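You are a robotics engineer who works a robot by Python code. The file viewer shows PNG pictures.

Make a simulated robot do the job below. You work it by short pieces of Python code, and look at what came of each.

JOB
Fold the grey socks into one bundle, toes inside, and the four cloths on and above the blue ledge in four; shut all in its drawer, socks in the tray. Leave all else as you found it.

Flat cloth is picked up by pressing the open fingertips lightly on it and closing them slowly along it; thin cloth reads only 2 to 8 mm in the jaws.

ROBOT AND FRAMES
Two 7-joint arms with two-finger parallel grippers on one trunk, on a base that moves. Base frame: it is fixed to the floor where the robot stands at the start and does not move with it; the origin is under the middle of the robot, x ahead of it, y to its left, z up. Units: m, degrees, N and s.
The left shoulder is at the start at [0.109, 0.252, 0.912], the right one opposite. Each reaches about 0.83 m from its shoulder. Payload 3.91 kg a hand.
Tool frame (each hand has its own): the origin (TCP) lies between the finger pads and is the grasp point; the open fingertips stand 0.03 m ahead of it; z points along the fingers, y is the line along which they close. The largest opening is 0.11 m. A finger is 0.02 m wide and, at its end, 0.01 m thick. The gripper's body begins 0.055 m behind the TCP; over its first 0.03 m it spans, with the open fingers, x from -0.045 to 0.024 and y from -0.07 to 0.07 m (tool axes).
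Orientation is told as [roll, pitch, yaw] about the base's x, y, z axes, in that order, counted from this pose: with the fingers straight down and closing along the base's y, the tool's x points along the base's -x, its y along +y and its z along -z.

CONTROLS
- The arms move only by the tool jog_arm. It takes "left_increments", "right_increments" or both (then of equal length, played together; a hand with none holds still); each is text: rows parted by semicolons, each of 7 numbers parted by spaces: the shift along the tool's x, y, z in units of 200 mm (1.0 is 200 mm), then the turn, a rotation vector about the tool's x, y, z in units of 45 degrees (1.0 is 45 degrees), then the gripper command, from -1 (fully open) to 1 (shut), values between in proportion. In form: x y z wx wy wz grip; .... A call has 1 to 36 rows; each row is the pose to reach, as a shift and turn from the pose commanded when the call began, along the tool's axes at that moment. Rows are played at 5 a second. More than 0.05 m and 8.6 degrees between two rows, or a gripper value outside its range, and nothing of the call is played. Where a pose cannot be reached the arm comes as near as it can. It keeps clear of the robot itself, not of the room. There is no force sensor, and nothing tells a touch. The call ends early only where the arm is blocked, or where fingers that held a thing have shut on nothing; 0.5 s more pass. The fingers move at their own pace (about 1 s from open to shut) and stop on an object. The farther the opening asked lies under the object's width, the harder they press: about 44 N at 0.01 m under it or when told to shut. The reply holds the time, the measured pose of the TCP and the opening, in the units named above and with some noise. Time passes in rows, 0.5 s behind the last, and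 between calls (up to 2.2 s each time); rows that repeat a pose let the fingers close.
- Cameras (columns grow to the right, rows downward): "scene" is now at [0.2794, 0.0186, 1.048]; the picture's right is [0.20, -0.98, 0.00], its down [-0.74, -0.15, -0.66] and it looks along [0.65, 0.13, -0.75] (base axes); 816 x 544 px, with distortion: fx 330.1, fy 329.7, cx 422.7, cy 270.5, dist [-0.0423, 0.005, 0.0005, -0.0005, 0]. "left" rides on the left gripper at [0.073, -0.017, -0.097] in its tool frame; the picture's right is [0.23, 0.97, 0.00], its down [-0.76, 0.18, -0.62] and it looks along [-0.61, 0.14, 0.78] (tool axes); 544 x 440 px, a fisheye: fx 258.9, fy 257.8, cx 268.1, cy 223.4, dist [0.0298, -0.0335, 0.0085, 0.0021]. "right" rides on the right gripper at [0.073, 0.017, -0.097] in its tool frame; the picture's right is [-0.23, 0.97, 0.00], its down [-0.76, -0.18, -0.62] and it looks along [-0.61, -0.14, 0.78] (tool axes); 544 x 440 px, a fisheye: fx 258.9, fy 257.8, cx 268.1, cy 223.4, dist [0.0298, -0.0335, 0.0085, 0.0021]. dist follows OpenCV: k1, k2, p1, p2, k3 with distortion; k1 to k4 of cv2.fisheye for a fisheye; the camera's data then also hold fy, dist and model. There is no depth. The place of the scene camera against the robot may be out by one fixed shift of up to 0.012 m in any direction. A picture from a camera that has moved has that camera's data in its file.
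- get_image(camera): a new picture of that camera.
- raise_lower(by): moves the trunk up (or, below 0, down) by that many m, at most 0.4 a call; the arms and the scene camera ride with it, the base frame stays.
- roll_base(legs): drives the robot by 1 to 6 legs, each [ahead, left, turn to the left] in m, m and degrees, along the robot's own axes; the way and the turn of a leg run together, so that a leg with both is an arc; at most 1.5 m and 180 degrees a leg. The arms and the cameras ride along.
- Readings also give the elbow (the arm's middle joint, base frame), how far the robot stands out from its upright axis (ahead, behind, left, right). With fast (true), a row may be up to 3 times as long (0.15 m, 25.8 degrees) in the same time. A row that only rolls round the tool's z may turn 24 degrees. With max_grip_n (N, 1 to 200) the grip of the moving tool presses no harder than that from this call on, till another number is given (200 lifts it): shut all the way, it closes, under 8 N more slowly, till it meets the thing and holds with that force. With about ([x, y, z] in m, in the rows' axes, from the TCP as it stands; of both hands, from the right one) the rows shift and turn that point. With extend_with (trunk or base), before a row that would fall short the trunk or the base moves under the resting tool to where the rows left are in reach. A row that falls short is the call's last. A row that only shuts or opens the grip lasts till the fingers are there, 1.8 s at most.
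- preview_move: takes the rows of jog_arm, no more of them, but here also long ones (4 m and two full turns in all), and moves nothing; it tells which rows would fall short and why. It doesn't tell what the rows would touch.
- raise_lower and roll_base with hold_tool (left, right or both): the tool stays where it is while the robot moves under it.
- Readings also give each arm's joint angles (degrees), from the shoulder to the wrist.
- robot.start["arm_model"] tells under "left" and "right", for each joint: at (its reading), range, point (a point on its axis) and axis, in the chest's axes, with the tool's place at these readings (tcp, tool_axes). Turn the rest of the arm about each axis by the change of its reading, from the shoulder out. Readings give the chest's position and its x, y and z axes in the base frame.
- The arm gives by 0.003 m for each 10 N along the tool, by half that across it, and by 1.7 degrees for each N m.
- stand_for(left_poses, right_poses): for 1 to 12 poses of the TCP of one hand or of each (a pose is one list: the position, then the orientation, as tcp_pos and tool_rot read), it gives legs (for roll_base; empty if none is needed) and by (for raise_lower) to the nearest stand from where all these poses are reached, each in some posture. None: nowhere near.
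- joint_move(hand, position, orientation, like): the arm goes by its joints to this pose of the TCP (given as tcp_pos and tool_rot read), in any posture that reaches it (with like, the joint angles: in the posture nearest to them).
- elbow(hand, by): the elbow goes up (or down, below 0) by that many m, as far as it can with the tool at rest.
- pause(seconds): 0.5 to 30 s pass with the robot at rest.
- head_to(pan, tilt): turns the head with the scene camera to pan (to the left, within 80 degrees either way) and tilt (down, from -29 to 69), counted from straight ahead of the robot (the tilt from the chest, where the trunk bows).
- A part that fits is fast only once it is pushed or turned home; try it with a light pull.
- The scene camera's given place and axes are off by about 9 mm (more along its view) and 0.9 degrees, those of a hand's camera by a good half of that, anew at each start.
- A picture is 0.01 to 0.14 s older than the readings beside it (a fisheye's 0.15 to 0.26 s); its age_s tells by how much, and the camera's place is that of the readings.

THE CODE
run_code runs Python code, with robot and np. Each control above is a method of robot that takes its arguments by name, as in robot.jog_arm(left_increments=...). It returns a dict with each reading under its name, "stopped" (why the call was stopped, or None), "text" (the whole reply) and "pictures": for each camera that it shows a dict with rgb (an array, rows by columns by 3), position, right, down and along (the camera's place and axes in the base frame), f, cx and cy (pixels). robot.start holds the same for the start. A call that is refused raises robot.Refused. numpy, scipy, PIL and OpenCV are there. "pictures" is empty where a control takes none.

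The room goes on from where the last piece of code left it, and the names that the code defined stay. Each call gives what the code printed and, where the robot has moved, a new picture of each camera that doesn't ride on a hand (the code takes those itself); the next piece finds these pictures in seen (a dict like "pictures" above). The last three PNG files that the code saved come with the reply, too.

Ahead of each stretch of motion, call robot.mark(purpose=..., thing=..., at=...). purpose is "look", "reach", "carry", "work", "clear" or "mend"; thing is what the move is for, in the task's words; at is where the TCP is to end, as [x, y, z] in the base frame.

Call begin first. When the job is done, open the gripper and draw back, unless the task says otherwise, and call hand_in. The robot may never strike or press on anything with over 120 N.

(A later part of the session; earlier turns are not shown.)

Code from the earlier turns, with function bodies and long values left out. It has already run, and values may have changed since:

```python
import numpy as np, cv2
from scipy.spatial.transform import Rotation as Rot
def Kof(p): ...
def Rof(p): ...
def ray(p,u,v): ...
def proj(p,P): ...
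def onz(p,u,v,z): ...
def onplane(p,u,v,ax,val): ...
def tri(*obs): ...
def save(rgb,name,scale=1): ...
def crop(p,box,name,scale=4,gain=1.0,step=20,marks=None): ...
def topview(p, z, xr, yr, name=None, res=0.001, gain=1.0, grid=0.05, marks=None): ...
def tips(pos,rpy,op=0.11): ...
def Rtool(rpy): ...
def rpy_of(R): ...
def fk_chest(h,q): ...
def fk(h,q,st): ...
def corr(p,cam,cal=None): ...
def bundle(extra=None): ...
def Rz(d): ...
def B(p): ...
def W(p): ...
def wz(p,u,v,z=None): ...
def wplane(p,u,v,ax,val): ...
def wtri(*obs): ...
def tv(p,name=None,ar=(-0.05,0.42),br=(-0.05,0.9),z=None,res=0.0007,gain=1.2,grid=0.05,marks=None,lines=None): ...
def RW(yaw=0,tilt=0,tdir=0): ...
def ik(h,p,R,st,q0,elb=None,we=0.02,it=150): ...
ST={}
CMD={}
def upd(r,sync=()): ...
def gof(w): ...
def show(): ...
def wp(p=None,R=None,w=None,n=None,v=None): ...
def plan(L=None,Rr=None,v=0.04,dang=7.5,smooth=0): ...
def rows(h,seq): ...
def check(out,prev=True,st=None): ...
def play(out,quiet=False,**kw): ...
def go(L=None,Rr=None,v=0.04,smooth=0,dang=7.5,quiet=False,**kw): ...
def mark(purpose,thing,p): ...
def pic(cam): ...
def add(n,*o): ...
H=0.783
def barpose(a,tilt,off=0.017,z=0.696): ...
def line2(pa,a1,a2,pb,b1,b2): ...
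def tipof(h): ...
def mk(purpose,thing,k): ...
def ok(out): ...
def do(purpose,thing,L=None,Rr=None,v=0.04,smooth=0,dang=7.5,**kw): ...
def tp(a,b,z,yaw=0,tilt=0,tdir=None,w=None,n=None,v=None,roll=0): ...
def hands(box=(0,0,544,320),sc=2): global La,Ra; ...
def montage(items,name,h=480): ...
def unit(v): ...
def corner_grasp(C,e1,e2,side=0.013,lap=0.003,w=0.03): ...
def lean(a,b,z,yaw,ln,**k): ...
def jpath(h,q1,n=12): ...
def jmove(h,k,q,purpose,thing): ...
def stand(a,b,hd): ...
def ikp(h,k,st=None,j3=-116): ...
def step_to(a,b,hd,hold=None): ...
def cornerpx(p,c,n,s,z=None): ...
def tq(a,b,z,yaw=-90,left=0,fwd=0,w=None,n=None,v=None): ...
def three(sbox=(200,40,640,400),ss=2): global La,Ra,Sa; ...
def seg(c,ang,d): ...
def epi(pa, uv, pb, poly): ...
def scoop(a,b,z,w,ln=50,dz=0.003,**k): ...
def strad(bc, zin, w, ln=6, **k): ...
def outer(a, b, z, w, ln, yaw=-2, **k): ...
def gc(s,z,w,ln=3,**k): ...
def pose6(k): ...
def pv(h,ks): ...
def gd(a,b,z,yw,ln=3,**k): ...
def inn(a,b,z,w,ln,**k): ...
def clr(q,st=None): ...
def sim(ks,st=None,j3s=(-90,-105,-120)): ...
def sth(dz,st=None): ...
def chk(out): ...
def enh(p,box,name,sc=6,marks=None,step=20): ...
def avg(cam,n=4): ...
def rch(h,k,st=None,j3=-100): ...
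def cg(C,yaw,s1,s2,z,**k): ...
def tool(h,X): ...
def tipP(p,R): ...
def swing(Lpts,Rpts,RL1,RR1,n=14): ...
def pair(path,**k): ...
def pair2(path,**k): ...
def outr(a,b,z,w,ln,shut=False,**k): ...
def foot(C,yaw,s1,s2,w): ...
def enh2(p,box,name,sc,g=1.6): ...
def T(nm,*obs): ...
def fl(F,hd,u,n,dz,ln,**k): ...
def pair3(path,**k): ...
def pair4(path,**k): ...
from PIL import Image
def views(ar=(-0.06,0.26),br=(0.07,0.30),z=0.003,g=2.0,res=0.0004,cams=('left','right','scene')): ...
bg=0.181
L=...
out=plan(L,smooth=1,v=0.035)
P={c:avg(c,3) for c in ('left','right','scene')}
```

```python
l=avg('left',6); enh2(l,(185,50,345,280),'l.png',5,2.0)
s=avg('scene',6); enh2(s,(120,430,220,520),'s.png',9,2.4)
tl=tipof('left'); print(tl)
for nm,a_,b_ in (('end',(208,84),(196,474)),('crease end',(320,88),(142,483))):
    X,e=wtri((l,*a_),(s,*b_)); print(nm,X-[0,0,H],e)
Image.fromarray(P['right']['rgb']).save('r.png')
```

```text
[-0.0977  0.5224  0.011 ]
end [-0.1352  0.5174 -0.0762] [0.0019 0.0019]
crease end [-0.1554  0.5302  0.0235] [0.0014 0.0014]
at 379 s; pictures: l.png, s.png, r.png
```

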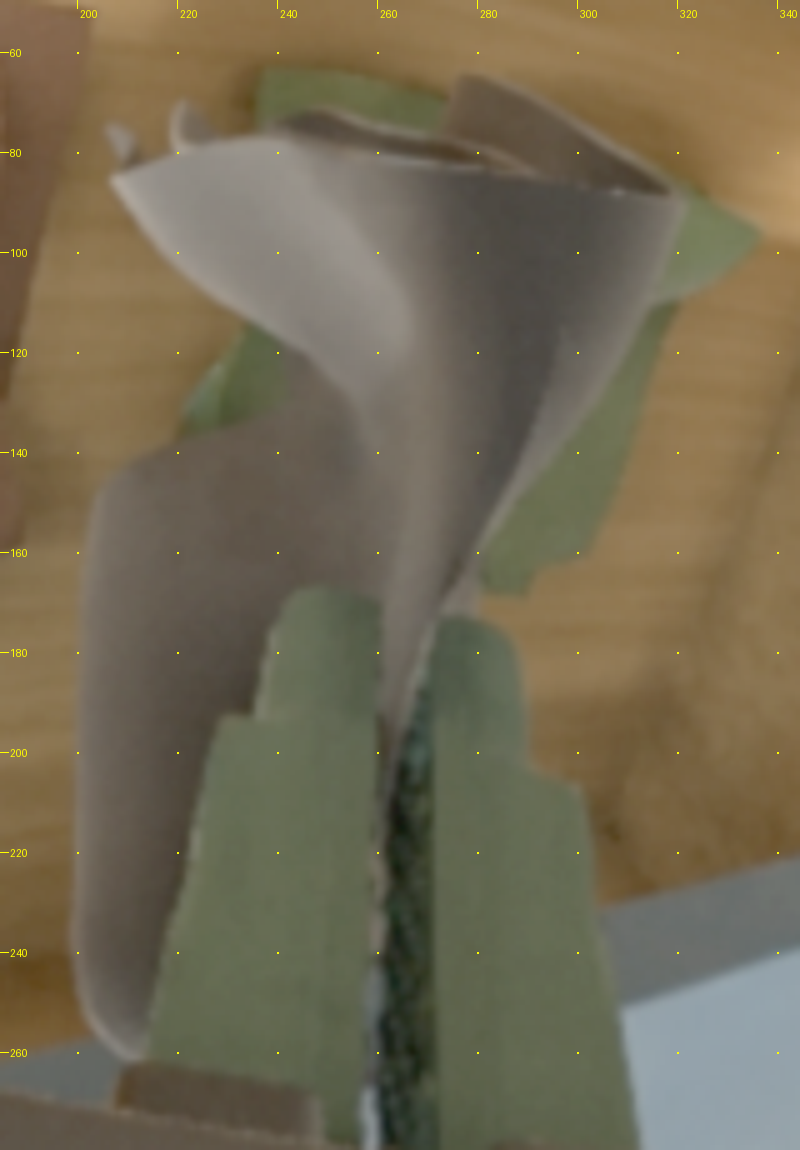

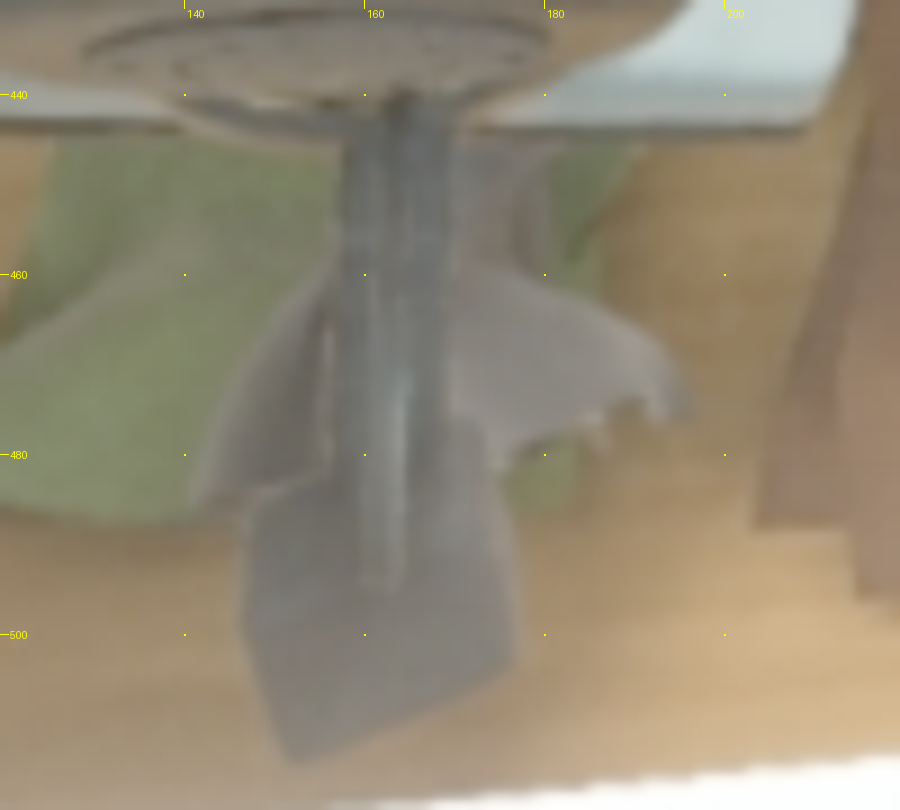

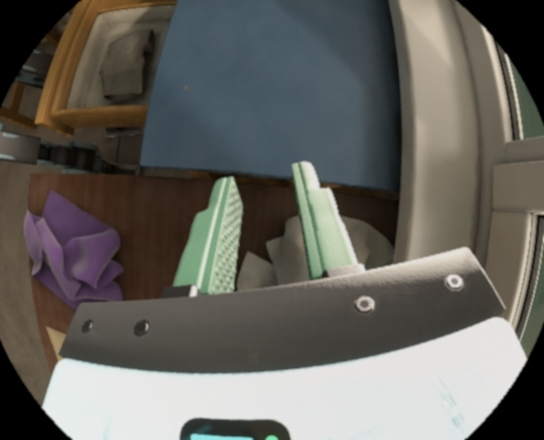

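```python
aD=-0.097
L=[tq(aD,b_,z,0,ln,0) for b_,z,ln in ((0.523,-0.010,32),(0.503,-0.029,32),(0.478,-0.047,32),(0.455,-0.070,32),(0.442,-0.088,31),(0.438,-0.099,30))]
out=plan(L,smooth=1,v=0.018); print(ok(out)); chk(out)
do('carry','dark grey cloth',L,smooth=1,v=0.018)
P={c:avg(c,3) for c in ('left','scene')}; enh2(P['left'],(140,40,440,300),'l.png',3,2.0); enh2(P['scene'],(80,300,360,520),'s.png',4,2.0)
```

```text
left 11 rows; model: worst 0.0 elbow b max 0.673 z min 1.04 end elbow [-0.091  0.588  1.04 ] q [85, 35, -121, 114, 49, -91, 95]
True
lever, wall clearance [0.083 0.112]
left 11 rows; model: worst 0.0 elbow b max 0.673 z min 1.04 end elbow [-0.091  0.588  1.04 ] q [85, 35, -121, 114, 49, -91, 95]
left tcp [-0.097   0.4224  0.7099] err [-0.     -0.0006 -0.0001] z-axis [ 0.    0.5  -0.87] open 0.0033 elbow [-0.092  0.589  1.038] q [85, 36, -121, 114, 49, -92, 95]
right tcp [ 0.1375 -0.0465  0.9778] err [-0.0003  0.0006  0.0003] z-axis [ 0.07  0.57 -0.82] open 0.0297 elbow [-0.117 -0.347  1.148] q [102, 56, -85, 99, -71, 61, -73]
t 381.9 chest [-0.352  0.16   1.188] stopped None
tips {'left': array([-0.097 ,  0.4374, -0.0991])}
at 382 s; pictures: scene, l.png, s.png
```

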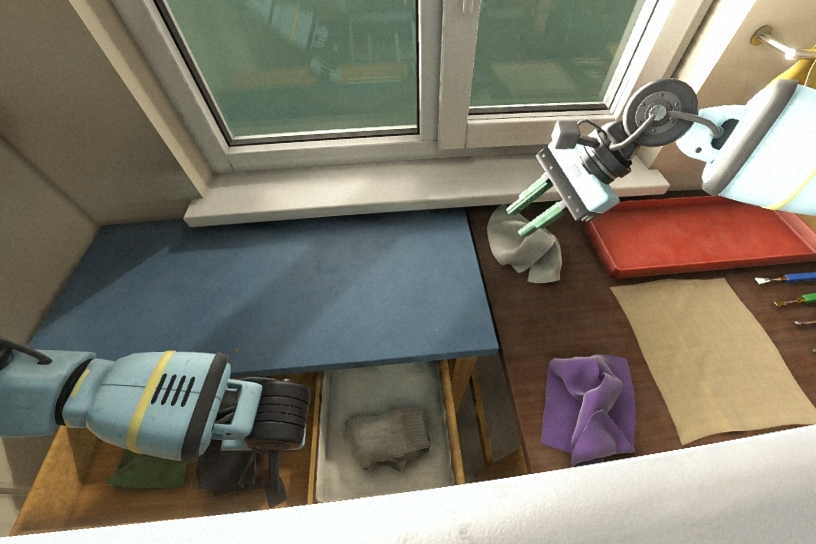

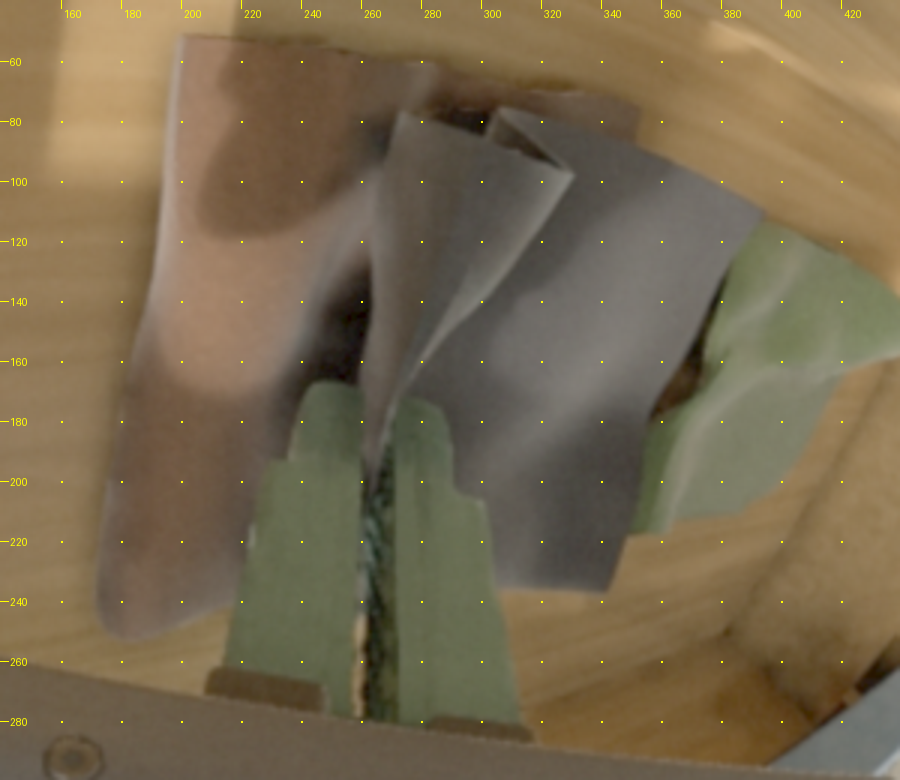

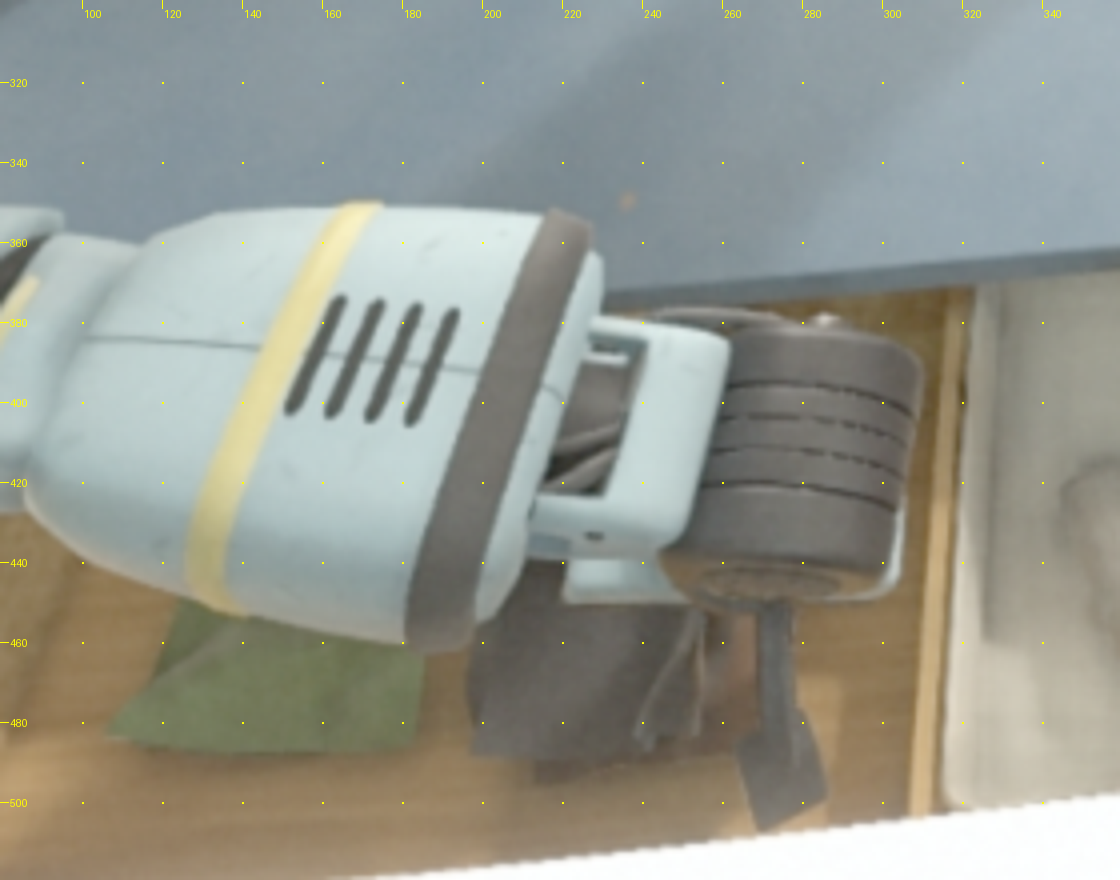

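```python
L=[tq(aD,0.432,-0.098,0,29,0,w=0.018,n=3),tq(aD,0.415,-0.096,0,26,0,w=0.024,n=3),tq(aD,0.400,-0.088,0,23,0,w=0.028,n=2),tq(aD,0.402,-0.05,0,18,0,w=0.03,n=2),tq(aD+0.005,0.42,0.02,0,8,4,w=0.03,n=3)]
out=plan(L); print(ok(out)); chk(out)
do('clear','dark grey cloth',L)
P={c:avg(c,3) for c in ('left','scene')}; enh2(P['left'],(180,40,440,260),'l.png',4,2.0); enh2(P['scene'],(80,300,360,520),'s.png',4,2.0)
```

```text
left 13 rows; model: worst 0.0 elbow b max 0.679 z min 1.038 end elbow [-0.146  0.679  1.118] q [98, 57, -113, 139, 53, -82, 88]
True
lever, wall clearance [0.078 0.106]
left 13 rows; model: worst 0.0 elbow b max 0.679 z min 1.038 end elbow [-0.146  0.679  1.118] q [98, 57, -113, 139, 53, -82, 88]
left tcp [-0.0948  0.4156  0.8316] err [-0.0007 -0.0002 -0.001 ] z-axis [ 0.08  0.14 -0.99] open 0.0287 elbow [-0.147  0.679  1.117] q [97, 57, -112, 139, 52, -82, 88]
right tcp [ 0.1377 -0.0467  0.9779] err [-0.0002  0.0004  0.0004] z-axis [ 0.07  0.57 -0.82] open 0.0297 elbow [-0.117 -0.347  1.149] q [102, 56, -85, 99, -71, 61, -73]
t 385.1 chest [-0.353  0.16   1.189] stopped None
tips {'left': array([-0.0925,  0.4198,  0.0184])}
at 385 s; pictures: scene, l.png, s.png
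```

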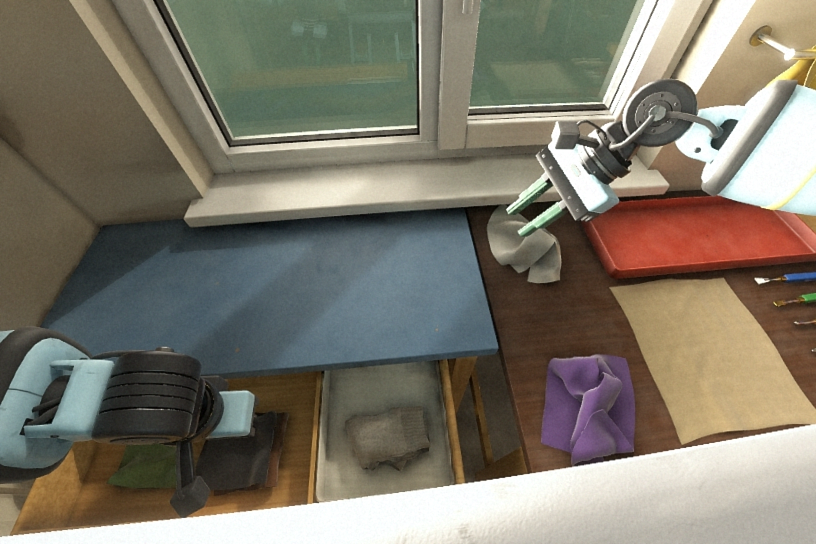

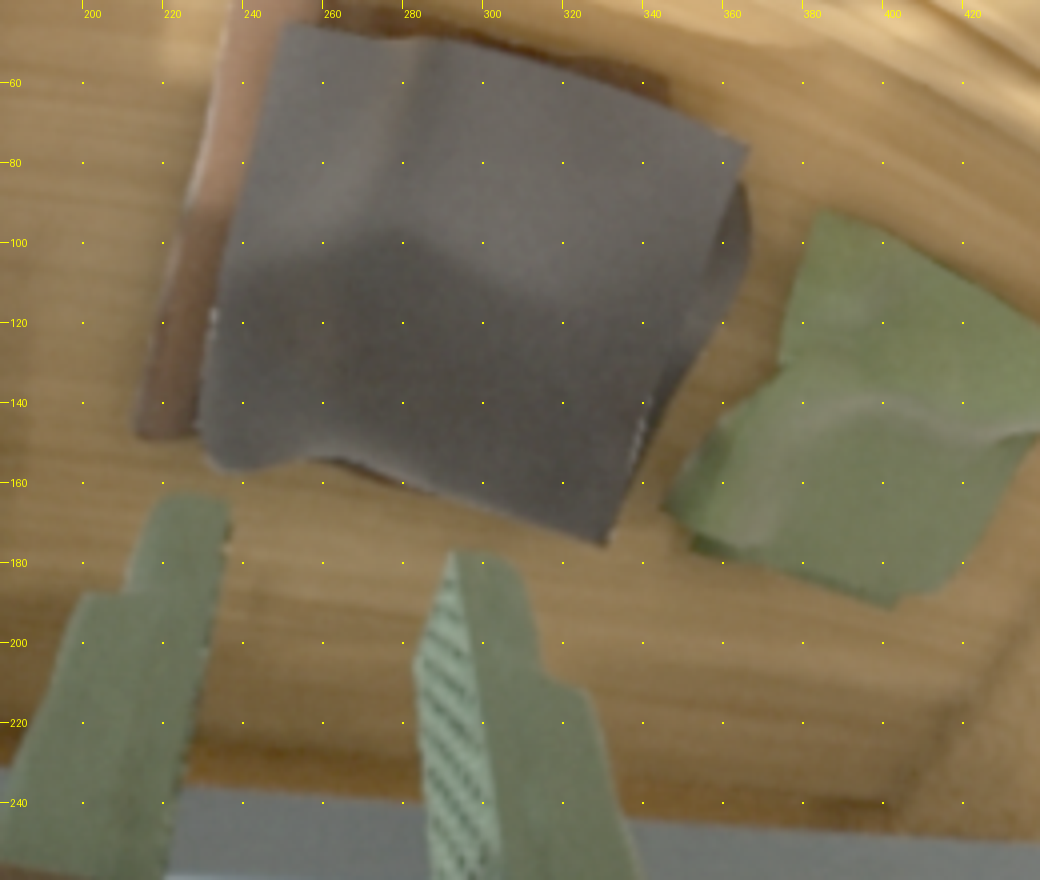

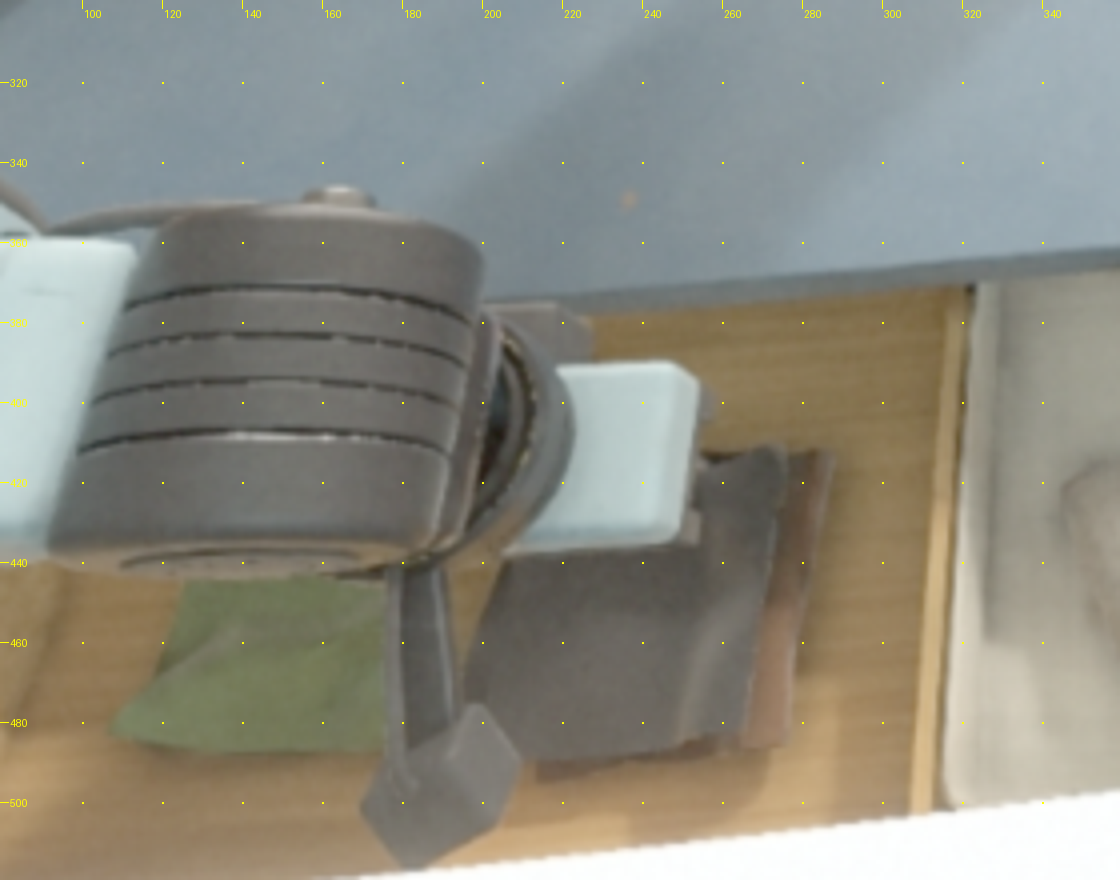

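```python
robot.mark(purpose='look',thing='red cloth',at=[float(x) for x in ST['left_tcp_pos']])
r=robot.head_to(pan=40,tilt=24); upd(r)
s=avg('scene',5); S_red=s
Image.fromarray(s['rgb']).resize((1224,816)).save('s.png')
print(W(s['position']), proj(s,B([0.10,0.78,1.073])), proj(s,B([0.345,0.78,1.183])))
```

```text
[-0.208   0.2348  1.3777] [[315.0766 289.2748]] [[398.0903 211.8948]]
at 387 s; pictures: scene, s.png
```

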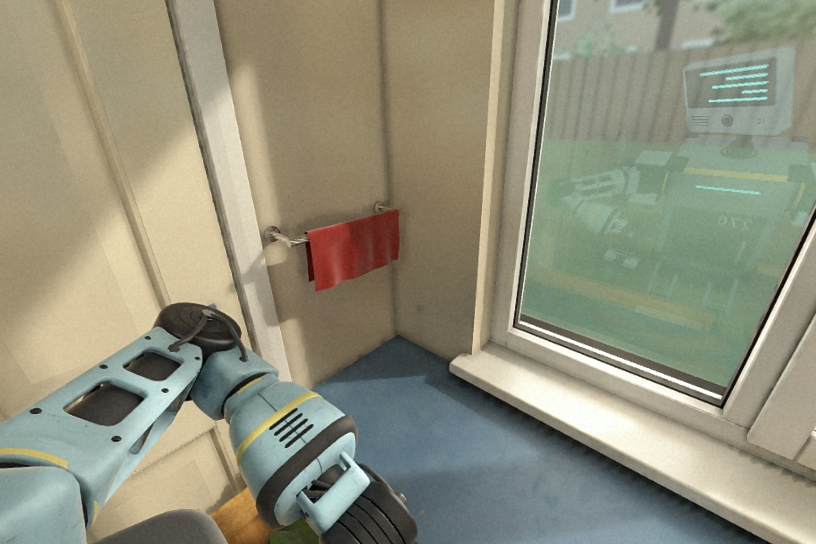

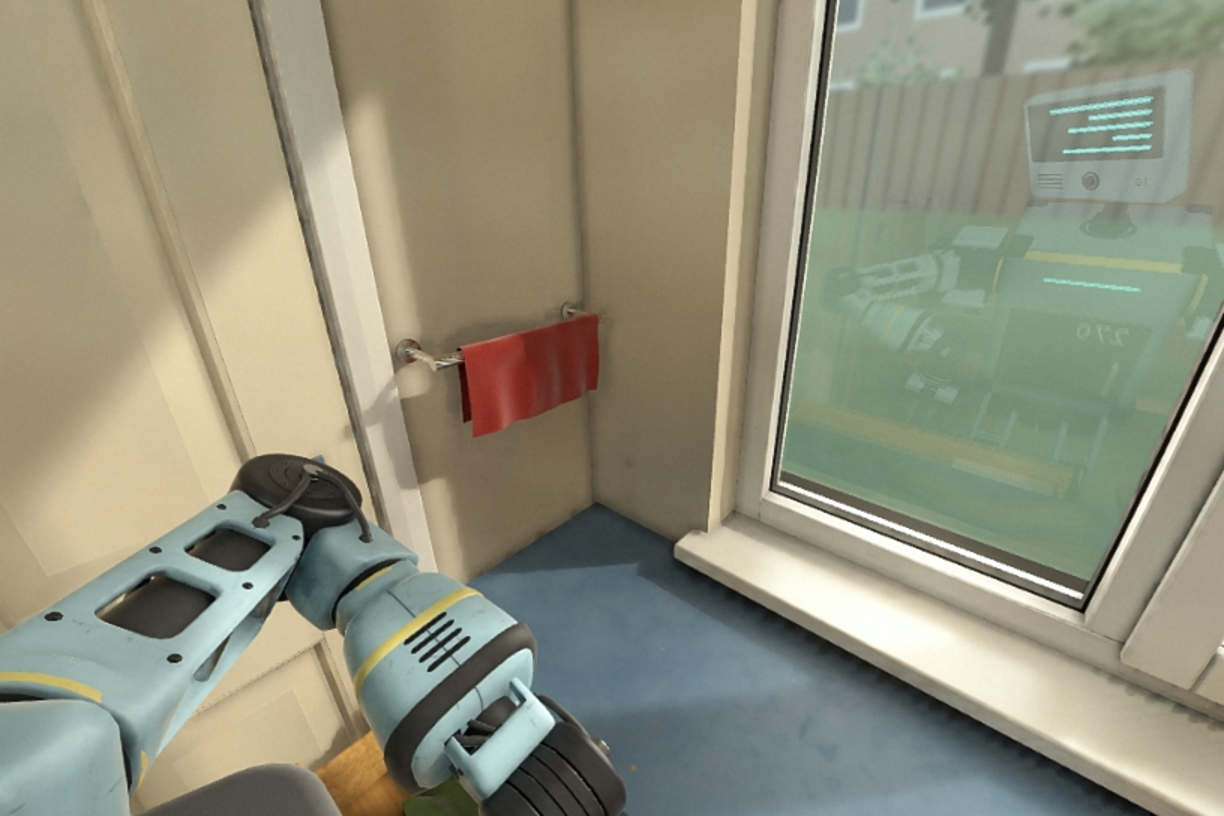

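```python
enh2(S_red,(255,190,415,310),'s.png',7,1.5)
def hz(a,b,z,hd,up=0,roll=0,w=None,n=None,v=None):
    """tip at W(a,b,z abs); tool points horizontally along heading hd, pitched up; camera below"""
    R=RW(hd,90+up,hd)@Rot.from_rotvec([0,0,np.radians(roll)]).as_matrix()
    return dict(p=B([a,b,z])-0.03*R[:,2],R=R,w=w,n=n,v=v)
k=hz(0.115,0.778,1.082,25,0); print(k, W(k['p']), W(k['p']+k['R'][:,0])-W(k['p']), W(k['p']+k['R'][:,2])-W(k['p']))
print(tq(0,0,0))
for hd in (20,30,40):
  for up in (-20,0,20):
    print(hd,up); sim([hz(0.115,0.778,1.082,hd,up)],j3s=(-40,-80,-115))
print(robot.start['arm_model']['left'])
```

```text
{'p': array([0.5858, 0.6239, 1.082 ]), 'R': array([[-0.    , -0.5513,  0.8343],
       [-0.    ,  0.8343,  0.5513],
       [-1.    ,  0.    , -0.    ]]), 'w': None, 'n': None, 'v': None} [0.0878 0.7653 1.082 ] [-0.  0. -1.] [0.9063 0.4226 0.    ]
{'p': array([ 0.6114, -0.146 ,  0.813 ]), 'R': array([[-0.147 ,  0.9891,  0.    ],
       [ 0.9891,  0.147 ,  0.    ],
       [ 0.    ,  0.    , -1.    ]]), 'w': None, 'n': None, 'v': None}
20 -20
[0.12 0.78 1.08] j3 -40 e0.000 j4 116 el [-0.366  0.734  1.268] lev 0.089 wall 0.051 | j3 -80 e0.000 j4 116 el [-0.383  0.743  1.199] lev 0.085 wall 0.042 | j3 -115 e0.000 j4 116 el [-0.386  0.741  1.146] lev 0.077 wall 0.044
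20 0
[0.12 0.78 1.08] j3 -40 e0.000 j4 115 el [-0.338  0.736  1.265] lev 0.036 wall 0.050 | j3 -80 e0.000 j4 115 el [-0.372  0.744  1.206] lev 0.036 wall 0.041 | j3 -115 e0.000 j4 115 el [-0.388  0.742  1.159] lev 0.036 wall 0.043
20 20
[0.12 0.78 1.08] j3 -40 e0.000 j4 107 el [-0.321  0.746  1.195] lev 0.011 wall 0.039 | j3 -80 e0.000 j4 107 el [-0.332  0.746  1.179] lev 0.010 wall 0.039 | j3 -115 e0.000 j4 107 el [-0.339  0.746  1.168] lev 0.011 wall 0.039
30 -20
[0.12 0.78 1.08] j3 -40 e0.000 j4 118 el [-0.352  0.74   1.248] lev 0.106 wall 0.045 | j3 -80 e0.000 j4 118 el [-0.362  0.745  1.192] lev 0.100 wall 0.040 | j3 -115 e0.000 j4 118 el [-0.365  0.745  1.158] lev 0.085 wall 0.041
30 0
[0.12 0.78 1.08] j3 -40 e0.000 j4 119 el [-0.333  0.742  1.236] lev 0.071 wall 0.043 | j3 -80 e0.000 j4 119 el [-0.353  0.746  1.193] lev 0.068 wall 0.039 | j3 -115 e0.000 j4 119 el [-0.362  0.745  1.166] lev 0.062 wall 0.040
30 20
[0.12 0.78 1.08] j3 -40 e0.000 j4 110 el [-0.318  0.746  1.168] lev 0.034 wall 0.040 | j3 -80 e0.000 j4 110 el [-0.318  0.746  1.167] lev 0.034 wall 0.040 | j3 -115 e0.000 j4 110 el [-0.319  0.746  1.166] lev 0.034 wall 0.040
40 -20
[0.12 0.78 1.08] j3 -40 e0.000 j4 119 el [-0.331  0.746  1.206] lev 0.113 wall 0.040 | j3 -80 e0.000 j4 119 el [-0.334  0.746  1.184] lev 0.102 wall 0.039 | j3 -115 e0.000 j4 119 el [-0.335  0.746  1.171] lev 0.095 wall 0.039
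40 0
[0.12 0.78 1.08] j3 -40 e0.000 j4 119 el [-0.321  0.746  1.19 ] lev 0.079 wall 0.039 | j3 -80 e0.000 j4 119 el [-0.326  0.746  1.178] lev 0.076 wall 0.039 | j3 -115 e0.000 j4 119 el [-0.328  0.746  1.17 ] lev 0.073 wall 0.039
40 20
[0.12 0.78 1.08] j3 -40 e0.000 j4 111 el [-0.308  0.742  1.133] lev 0.038 wall 0.043 | j3 -80 e0.000 j4 111 el [-0.298  0.743  1.151] lev 0.044 wall 0.042 | j3 -115 e0.000 j4 111 el [-0.291  0.743  1.163] lev 0.046 wall 0.042
{'at': [153.61, 84.54, -88.54, 119.92, 104.66, -109.91, 37.81], 'range': [[-66.0, 170.0], [-23.0, 147.0], [-147.0, 147.0], [2.0, 144.0], [-164.0, 164.0], [-115.0, 115.0], [-172.0, 172.0]], 'point': [[0.02, 0.182, 0.0], [0.02, 0.252, 0.0], [0.0242, 0.3514, 0.0085], [0.0467, 0.5804, 0.0555], [0.0877, 0.548, 0.1439], [0.1593, 0.427, 0.2985], [0.195, 0.4271, 0.2567]], 'axis': [[0.0, -1.0, 0.0], [-0.8958, 0.0, 0.4445], [-0.0423, -0.9955, -0.0853], [0.9068, -0.0024, -0.4217], [-0.3425, 0.5791, -0.7398], [-0.4674, -0.7881, -0.4005], [-0.6497, -0.001, 0.7602]], 'slides': [False, False, False, False, False, False, False], 'tcp': [0.2827, 0.4272, 0.154], 'tool_axes': [[-0.7602, 0.0032, -0.6497], [0.0018, 1.0, 0.0028], [0.6497, 0.001, -0.7602]]}
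at 387 s; pictures: s.png
```

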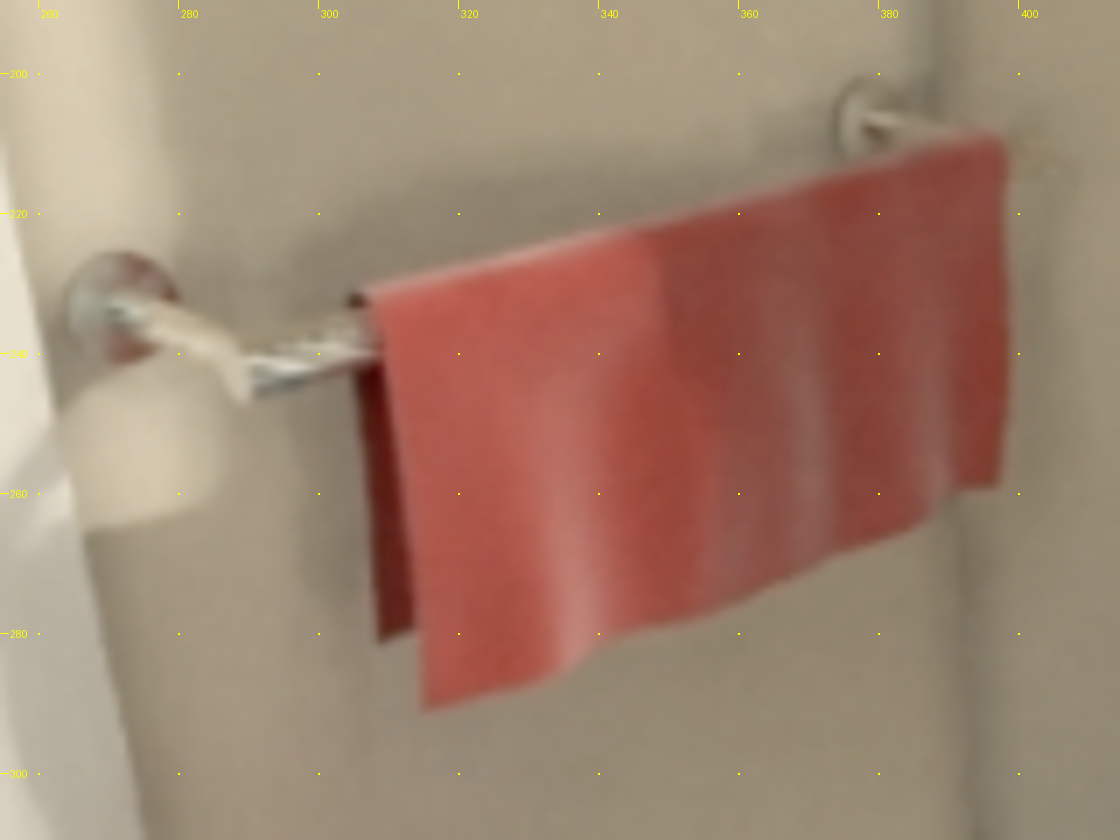

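```python
e=np.array([np.cos(np.radians(26)),np.sin(np.radians(26)),0])
C0=np.array([0.10,0.78,1.073]); so=C0-0.065*e+[0,-0.008,0.010]
k3=hz(*so,26,4,w=0.03)
def mid(k0,k1,s,tip):
    R=k0['R']@Rot.from_rotvec(s*Rot.from_matrix(k0['R'].T@k1['R']).as_rotvec()).as_matrix()
    return dict(p=B(tip)-0.03*R[:,2],R=R,w=0.03,n=None,v=None)
k0=dict(p=CMD['left'][0],R=CMD['left'][1])
L=[mid(k0,k3,0.25,(-0.03,0.47,0.89)),mid(k0,k3,0.6,(0.02,0.59,0.99)),mid(k0,k3,0.88,(0.02,0.69,1.06)),k3]
out=plan(L,smooth=1); print(ok(out)); chk(out)
q=ST['left_joint angles']
for p,R,g in out['left']:
    q=ik('left',p,R,ST,q,it=40)[0]; t,Rt,pts,_=fk('left',q,ST); print(np.round(q), W(pts[3]).round(2), W(pts[5]).round(2))
print(robot.preview_move(left_increments=rows('left',out['left']))['text'][:600])
```

```text
left 15 rows; model: worst 0.0695 elbow b max 0.746 z min 1.129 end elbow [-0.439  0.73   1.158] q [118, 112, -118, 132, -36, -51, 114]
left hand would fall short: row 3, 4, 5, 6, 7, 8, 9, 10, 11, 12, 13, 14, 15 (row 3: joint 4 at its end (1 is at the shoulder); short by 0.027 m and 6.0 degrees; another posture of the arm reaches the last pose; with extend_with the robot looks for a place from which the rows are in reach)
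False
lever, wall clearance [0.074 0.039]
[  99.   60. -112.  142.   50.  -84.   89.] [-0.16  0.69  1.13] [-0.11  0.4   1.04]
[ 102.   63. -111.  142.   46.  -86.   89.] [-0.17  0.7   1.14] [-0.11  0.41  1.05]
[ 104.   66. -110.  142.   43.  -87.   89.] [-0.18  0.71  1.15] [-0.1   0.42  1.06]
[ 106.   70. -110.  142.   39.  -88.   89.] [-0.2   0.72  1.16] [-0.1   0.44  1.07]
[ 107.   75. -110.  142.   34.  -87.   87.] [-0.23  0.73  1.16] [-0.1   0.46  1.08]
[ 108.   82. -110.  142.   28.  -85.   85.] [-0.27  0.74  1.17] [-0.1   0.49  1.08]
[ 108.   88. -110.  142.   22.  -82.   83.] [-0.3   0.74  1.17] [-0.11  0.52  1.09]
[ 109.   93. -109.  142.   16.  -78.   83.] [-0.33  0.75  1.17] [-0.12  0.54  1.09]
[ 109.   98. -109.  142.   10.  -73.   83.] [-0.36  0.75  1.17] [-0.13  0.55  1.09]
[ 109.  102. -110.  142.    3.  -68.   85.] [-0.39  0.74  1.17] [-0.14  0.57  1.09]
[ 109.  107. -111.  142.   -5.  -63.   89.] [-0.41  0.74  1.17] [-0.16  0.58  1.09]
[ 110.  110. -112.  142.  -13.  -59.   94.] [-0.43  0.73  1.17] [-0.17  0.59  1.09]
[ 112.  112. -114.  142.  -21.  -55.  100.] [-0.44  0.73  1.17] [-0.18  0.6   1.08]
[ 114.  113. -116.  137.  -28.  -53.  106.] [-0.44  0.73  1.16] [-0.17  0.62  1.08]
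[ 118.  112. -118.  132.  -36.  -51.  114.] [-0.44  0.73  1.16] [-0.16  0.65  1.07]
left hand would fall short: row 3, 4, 5, 6, 7, 8, 9, 10, 11, 12, 13, 14, 15 (row 3: joint 4 at its end (1 is at the shoulder); short by 0.027 m and 6.0 degrees; another posture of the arm reaches the last pose; with extend_with the robot looks for a place from which the rows are in reach)
at 387 s; pictures: scene
```

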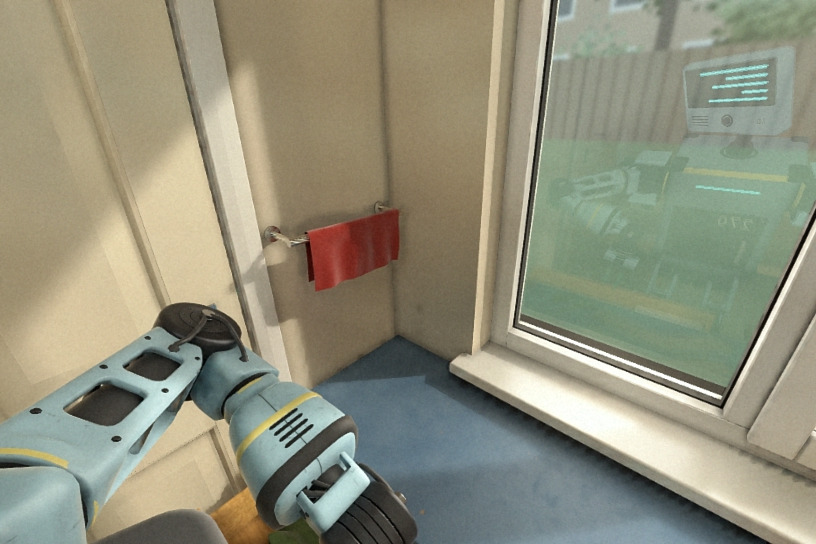

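```python
k3=hz(0.052,0.748,1.066,26,4,w=0.03)
t,Rt,pts,_=fk('left',ST['left_joint angles'],ST); w0=W(pts[5]); LW=np.linalg.norm(t-pts[5]); print(w0,LW)
def midw(k0,k1,s,wr,w=0.03):
    R=k0['R']@Rot.from_rotvec(s*Rot.from_matrix(k0['R'].T@k1['R']).as_rotvec()).as_matrix()
    return dict(p=B(wr)+LW*R[:,2],R=R,w=w,n=None,v=None)
L=[midw(k0,k3,0.15,(-0.075,0.45,1.05)),midw(k0,k3,0.45,(-0.075,0.55,1.06)),midw(k0,k3,0.8,(-0.115,0.625,1.055)),k3]
out=plan(L,smooth=1); print(ok(out)); chk(out)
def trace(out,h='left'):
    q=ST[h+'_joint angles']
    for p,R,g in out[h]:
        q=ik(h,p,R,ST,q,it=40)[0]; t,Rt,pts,_=fk(h,q,ST); print(np.round(q), 'el',W(pts[3]).round(2), 'wr',W(pts[5]).round(2),'tip',W(p+0.03*R[:,2]).round(2),'cam',W(p+R@[0.073,-0.017,-0.097]).round(2))
trace(out)
```

```text
[-0.1081  0.3885  1.0197] 0.1900215249846461
left 15 rows; model: worst 0.0 elbow b max 0.746 z min 1.131 end elbow [-0.417  0.737  1.171] q [110, 107, -116, 128, -39, -54, 120]
True
lever, wall clearance [0.064 0.039]
[ 100.   61. -112.  138.   51.  -81.   85.] el [-0.16  0.69  1.13] wr [-0.1   0.41  1.03] tip [-0.07  0.44  0.82] cam [-0.16  0.41  0.93]
[ 102.   65. -111.  138.   49.  -80.   81.] el [-0.18  0.71  1.14] wr [-0.09  0.43  1.04] tip [-0.04  0.47  0.83] cam [-0.14  0.43  0.93]
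[ 104.   69. -111.  136.   47.  -78.   78.] el [-0.2   0.72  1.15] wr [-0.08  0.45  1.05] tip [-0.01  0.49  0.84] cam [-0.12  0.45  0.94]
[ 105.   74. -110.  136.   41.  -76.   77.] el [-0.23  0.73  1.16] wr [-0.08  0.48  1.06] tip [0.01 0.52 0.86] cam [-0.11  0.48  0.94]
[ 105.   79. -110.  135.   35.  -72.   76.] el [-0.25  0.73  1.16] wr [-0.08  0.5   1.06] tip [0.03 0.55 0.87] cam [-0.09  0.5   0.94]
[ 106.   83. -110.  134.   29.  -68.   76.] el [-0.27  0.74  1.16] wr [-0.08  0.53  1.06] tip [0.05 0.58 0.89] cam [-0.08  0.53  0.94]
[ 106.   86. -109.  132.   23.  -64.   77.] el [-0.29  0.74  1.17] wr [-0.08  0.55  1.06] tip [0.07 0.61 0.91] cam [-0.07  0.55  0.94]
[ 106.   90. -109.  132.   16.  -61.   80.] el [-0.31  0.75  1.17] wr [-0.09  0.56  1.06] tip [0.07 0.63 0.93] cam [-0.06  0.57  0.94]
[ 106.   93. -109.  132.    9.  -58.   84.] el [-0.33  0.75  1.17] wr [-0.1   0.58  1.06] tip [0.08 0.65 0.95] cam [-0.06  0.59  0.95]
[ 106.   96. -110.  131.    1.  -55.   89.] el [-0.35  0.75  1.17] wr [-0.11  0.59  1.06] tip [0.08 0.67 0.96] cam [-0.06  0.61  0.95]
[ 106.   98. -110.  130.   -7.  -53.   95.] el [-0.36  0.75  1.17] wr [-0.11  0.61  1.06] tip [0.08 0.69 0.98] cam [-0.05  0.63  0.96]
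[ 107.  100. -112.  129.  -16.  -52.  102.] el [-0.38  0.74  1.17] wr [-0.12  0.62  1.06] tip [0.08 0.71 1.  ] cam [-0.05  0.64  0.96]
[ 108.  103. -113.  129.  -24.  -52.  108.] el [-0.39  0.74  1.17] wr [-0.13  0.63  1.05] tip [0.07 0.72 1.02] cam [-0.05  0.66  0.97]
[ 109.  105. -114.  129.  -32.  -53.  114.] el [-0.4   0.74  1.17] wr [-0.14  0.64  1.05] tip [0.06 0.74 1.05] cam [-0.05  0.67  0.98]
[ 110.  107. -116.  128.  -39.  -54.  120.] el [-0.42  0.74  1.17] wr [-0.15  0.65  1.05] tip [0.05 0.75 1.07] cam [-0.05  0.68  0.98]
at 387 s; pictures: scene
```

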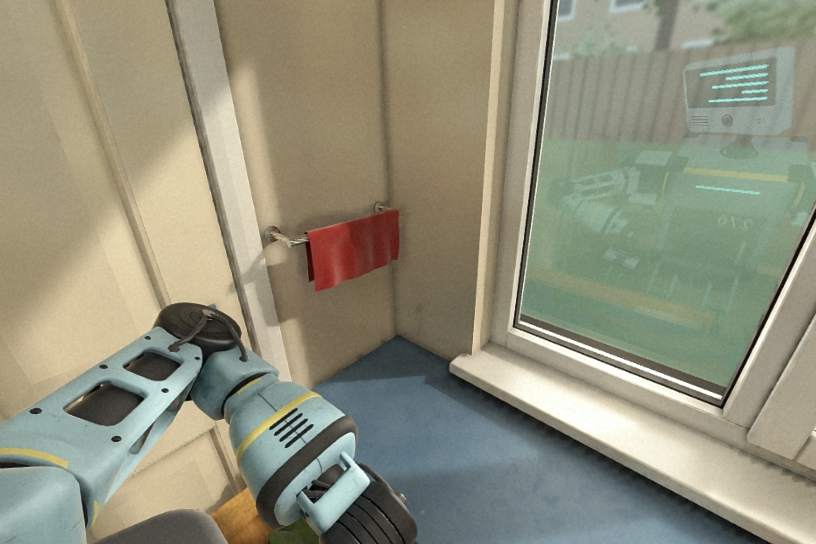

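```python
do('reach','red cloth',L,smooth=1)
l=avg('left',4); s=avg('scene',4); Image.fromarray(l['rgb']).resize((1088,880)).save('l0.png'); enh2(l,(200,120,380,280),'l.png',5,1.5); enh2(s,(240,190,415,340),'s.png',6,1.4)
```

```text
left 15 rows; model: worst 0.0 elbow b max 0.746 z min 1.131 end elbow [-0.417  0.737  1.171] q [110, 107, -116, 128, -39, -54, 120]
left tcp [0.0244 0.7345 1.0631] err [-0.0007 -0.0004 -0.0008] z-axis [0.9  0.44 0.07] open 0.0287 elbow [-0.418  0.736  1.167] q [112, 108, -117, 128, -39, -54, 120]
right tcp [ 0.1375 -0.0468  0.9781] err [-0.0004  0.0003  0.0006] z-axis [ 0.07  0.57 -0.82] open 0.0297 elbow [-0.117 -0.346  1.148] q [102, 56, -85, 99, -72, 62, -73]
t 390.1 chest [-0.353  0.16   1.189] stopped None
tips {'left': array([0.0513, 0.7476, 0.2743])}
at 390 s; pictures: scene, l0.png, l.png, s.png
```

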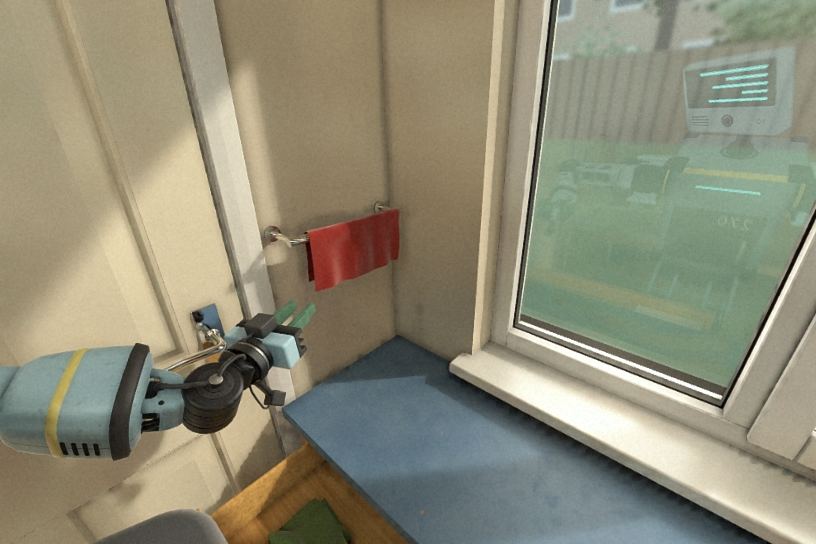

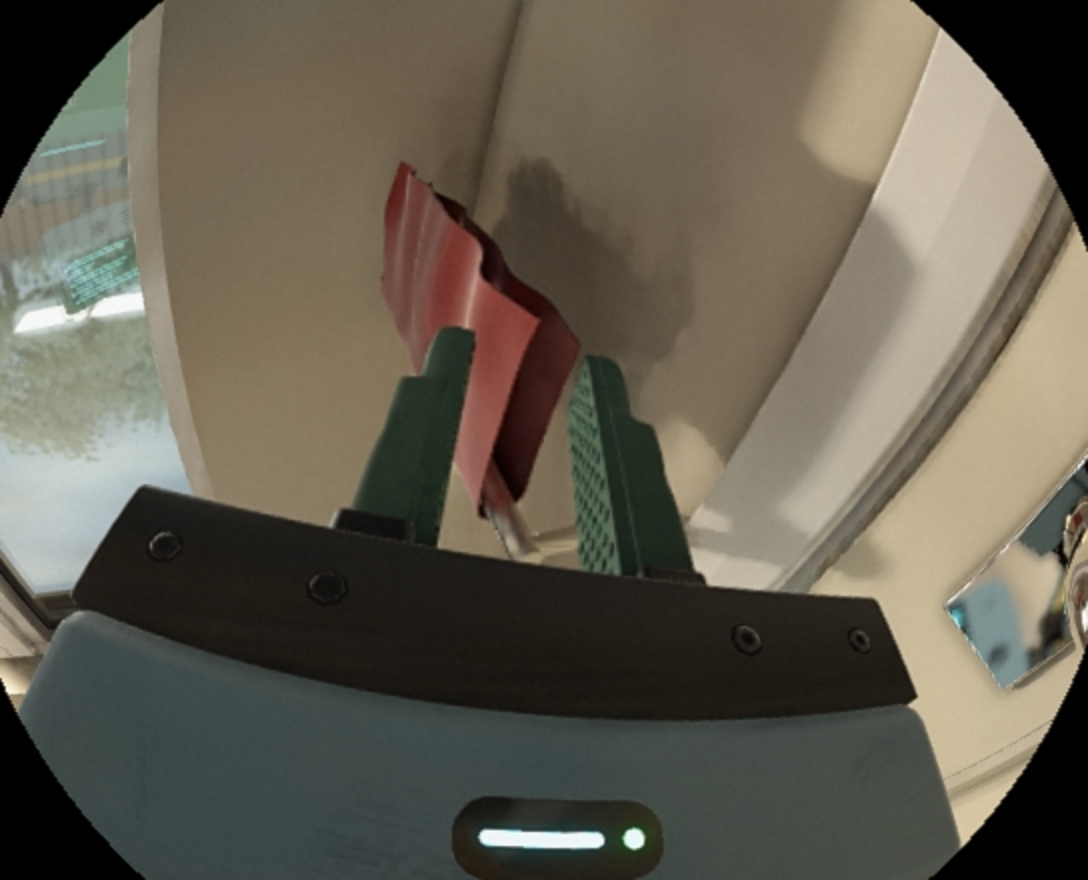

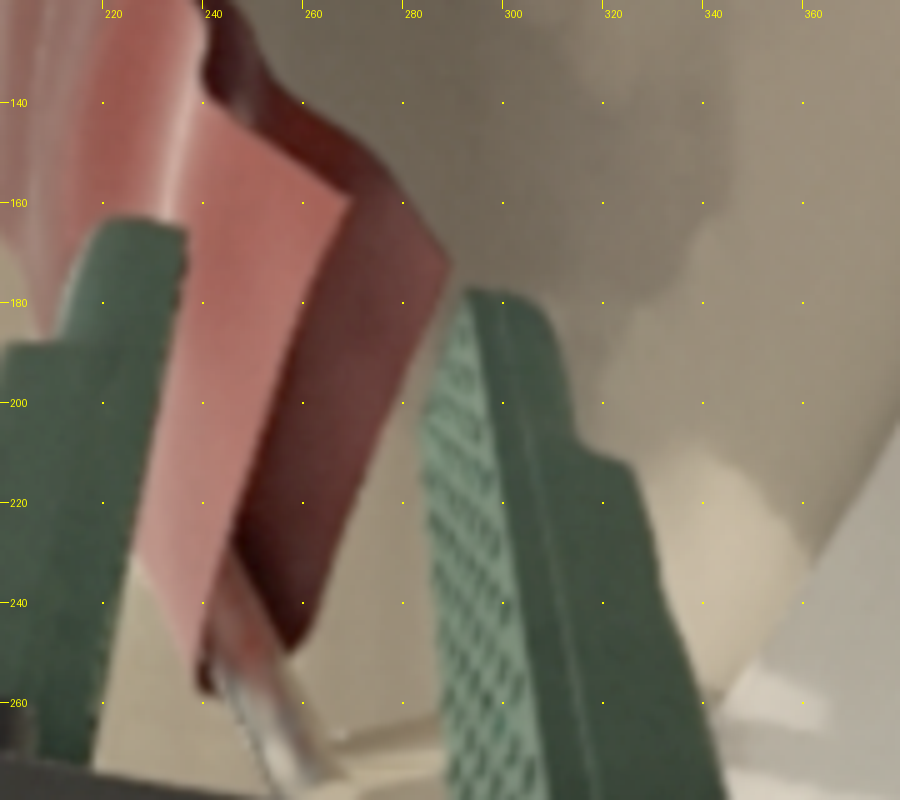

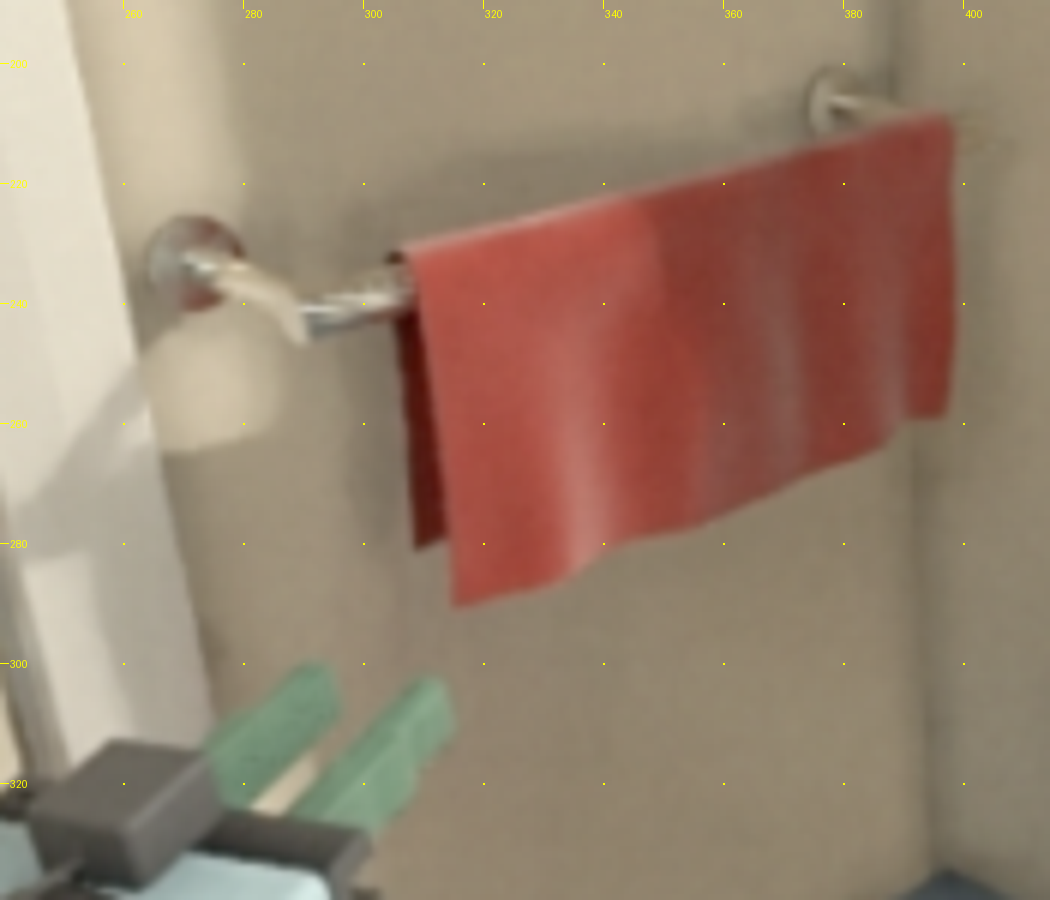

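```python
R_=Rtool(ST['left_tool_rot']); p_=np.array(ST['left_tcp_pos']); w_=ST['left_opening']
for nm,t_ in (('wall finger, inner, cam side',[0.01,w_/2,0.03]),('wall finger inner top',[-0.01,w_/2,0.03]),('wall finger outer top',[-0.01,w_/2+0.008,0.03]),('room finger inner cam side',[0.01,-w_/2,0.03]),('room inner top',[-0.01,-w_/2,0.03]),('room outer top',[-0.01,-w_/2-0.008,0.03]),('room outer cam',[0.01,-w_/2-0.008,0.03])):
    print(nm,proj(l,p_+R_@t_).round(1),proj(s,p_+R_@t_).round(1))
for nm,a_,b_ in (('front corner',(270,159),(314.7,291)),('rear corner',(290,172),(308.3,281.2)),('front bottom bend',(240.5,138),(331,286.5)),('front top',(239,253),(307.5,232)),('far corner',(201.5,81),(397.3,259.3))):
    X,e_=wtri((l,*a_),(s,*b_)); print(nm,X,e_,tool('left',X))
```

```text
wall finger, inner, cam side [[292.7 174.1]] [[297.2 310.8]]
wall finger inner top [[283.  203.7]] [[295.  301.9]]
wall finger outer top [[296.1 206.3]] [[291.2 301.4]]
room finger inner cam side [[240.1 163.1]] [[310.7 312.6]]
room inner top [[234.  194.3]] [[308.6 303.7]]
room outer top [[220.1 191.7]] [[312.5 304.2]]
room outer cam [[225.1 160.3]] [[314.5 313.2]]
front corner [0.0936 0.7737 1.0741] [0.0015 0.0015] [-0.0053  0.0048  0.08  ]
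rear corner [0.0955 0.7966 1.0878] [0.0017 0.0017] [-0.0183  0.0245  0.0927]
front bottom bend [0.1263 0.7634 1.0744] [0.0005 0.0005] [-0.0037 -0.0188  0.1048]
front top [0.1008 0.7751 1.1935] [0.0011 0.0011] [-0.1239  0.0023  0.0956]
far corner [0.3212 0.7704 1.0743] [0.0054 0.0054] [ 0.0094 -0.0981  0.2825]
at 390 s; pictures: none, as the robot has not moved
```

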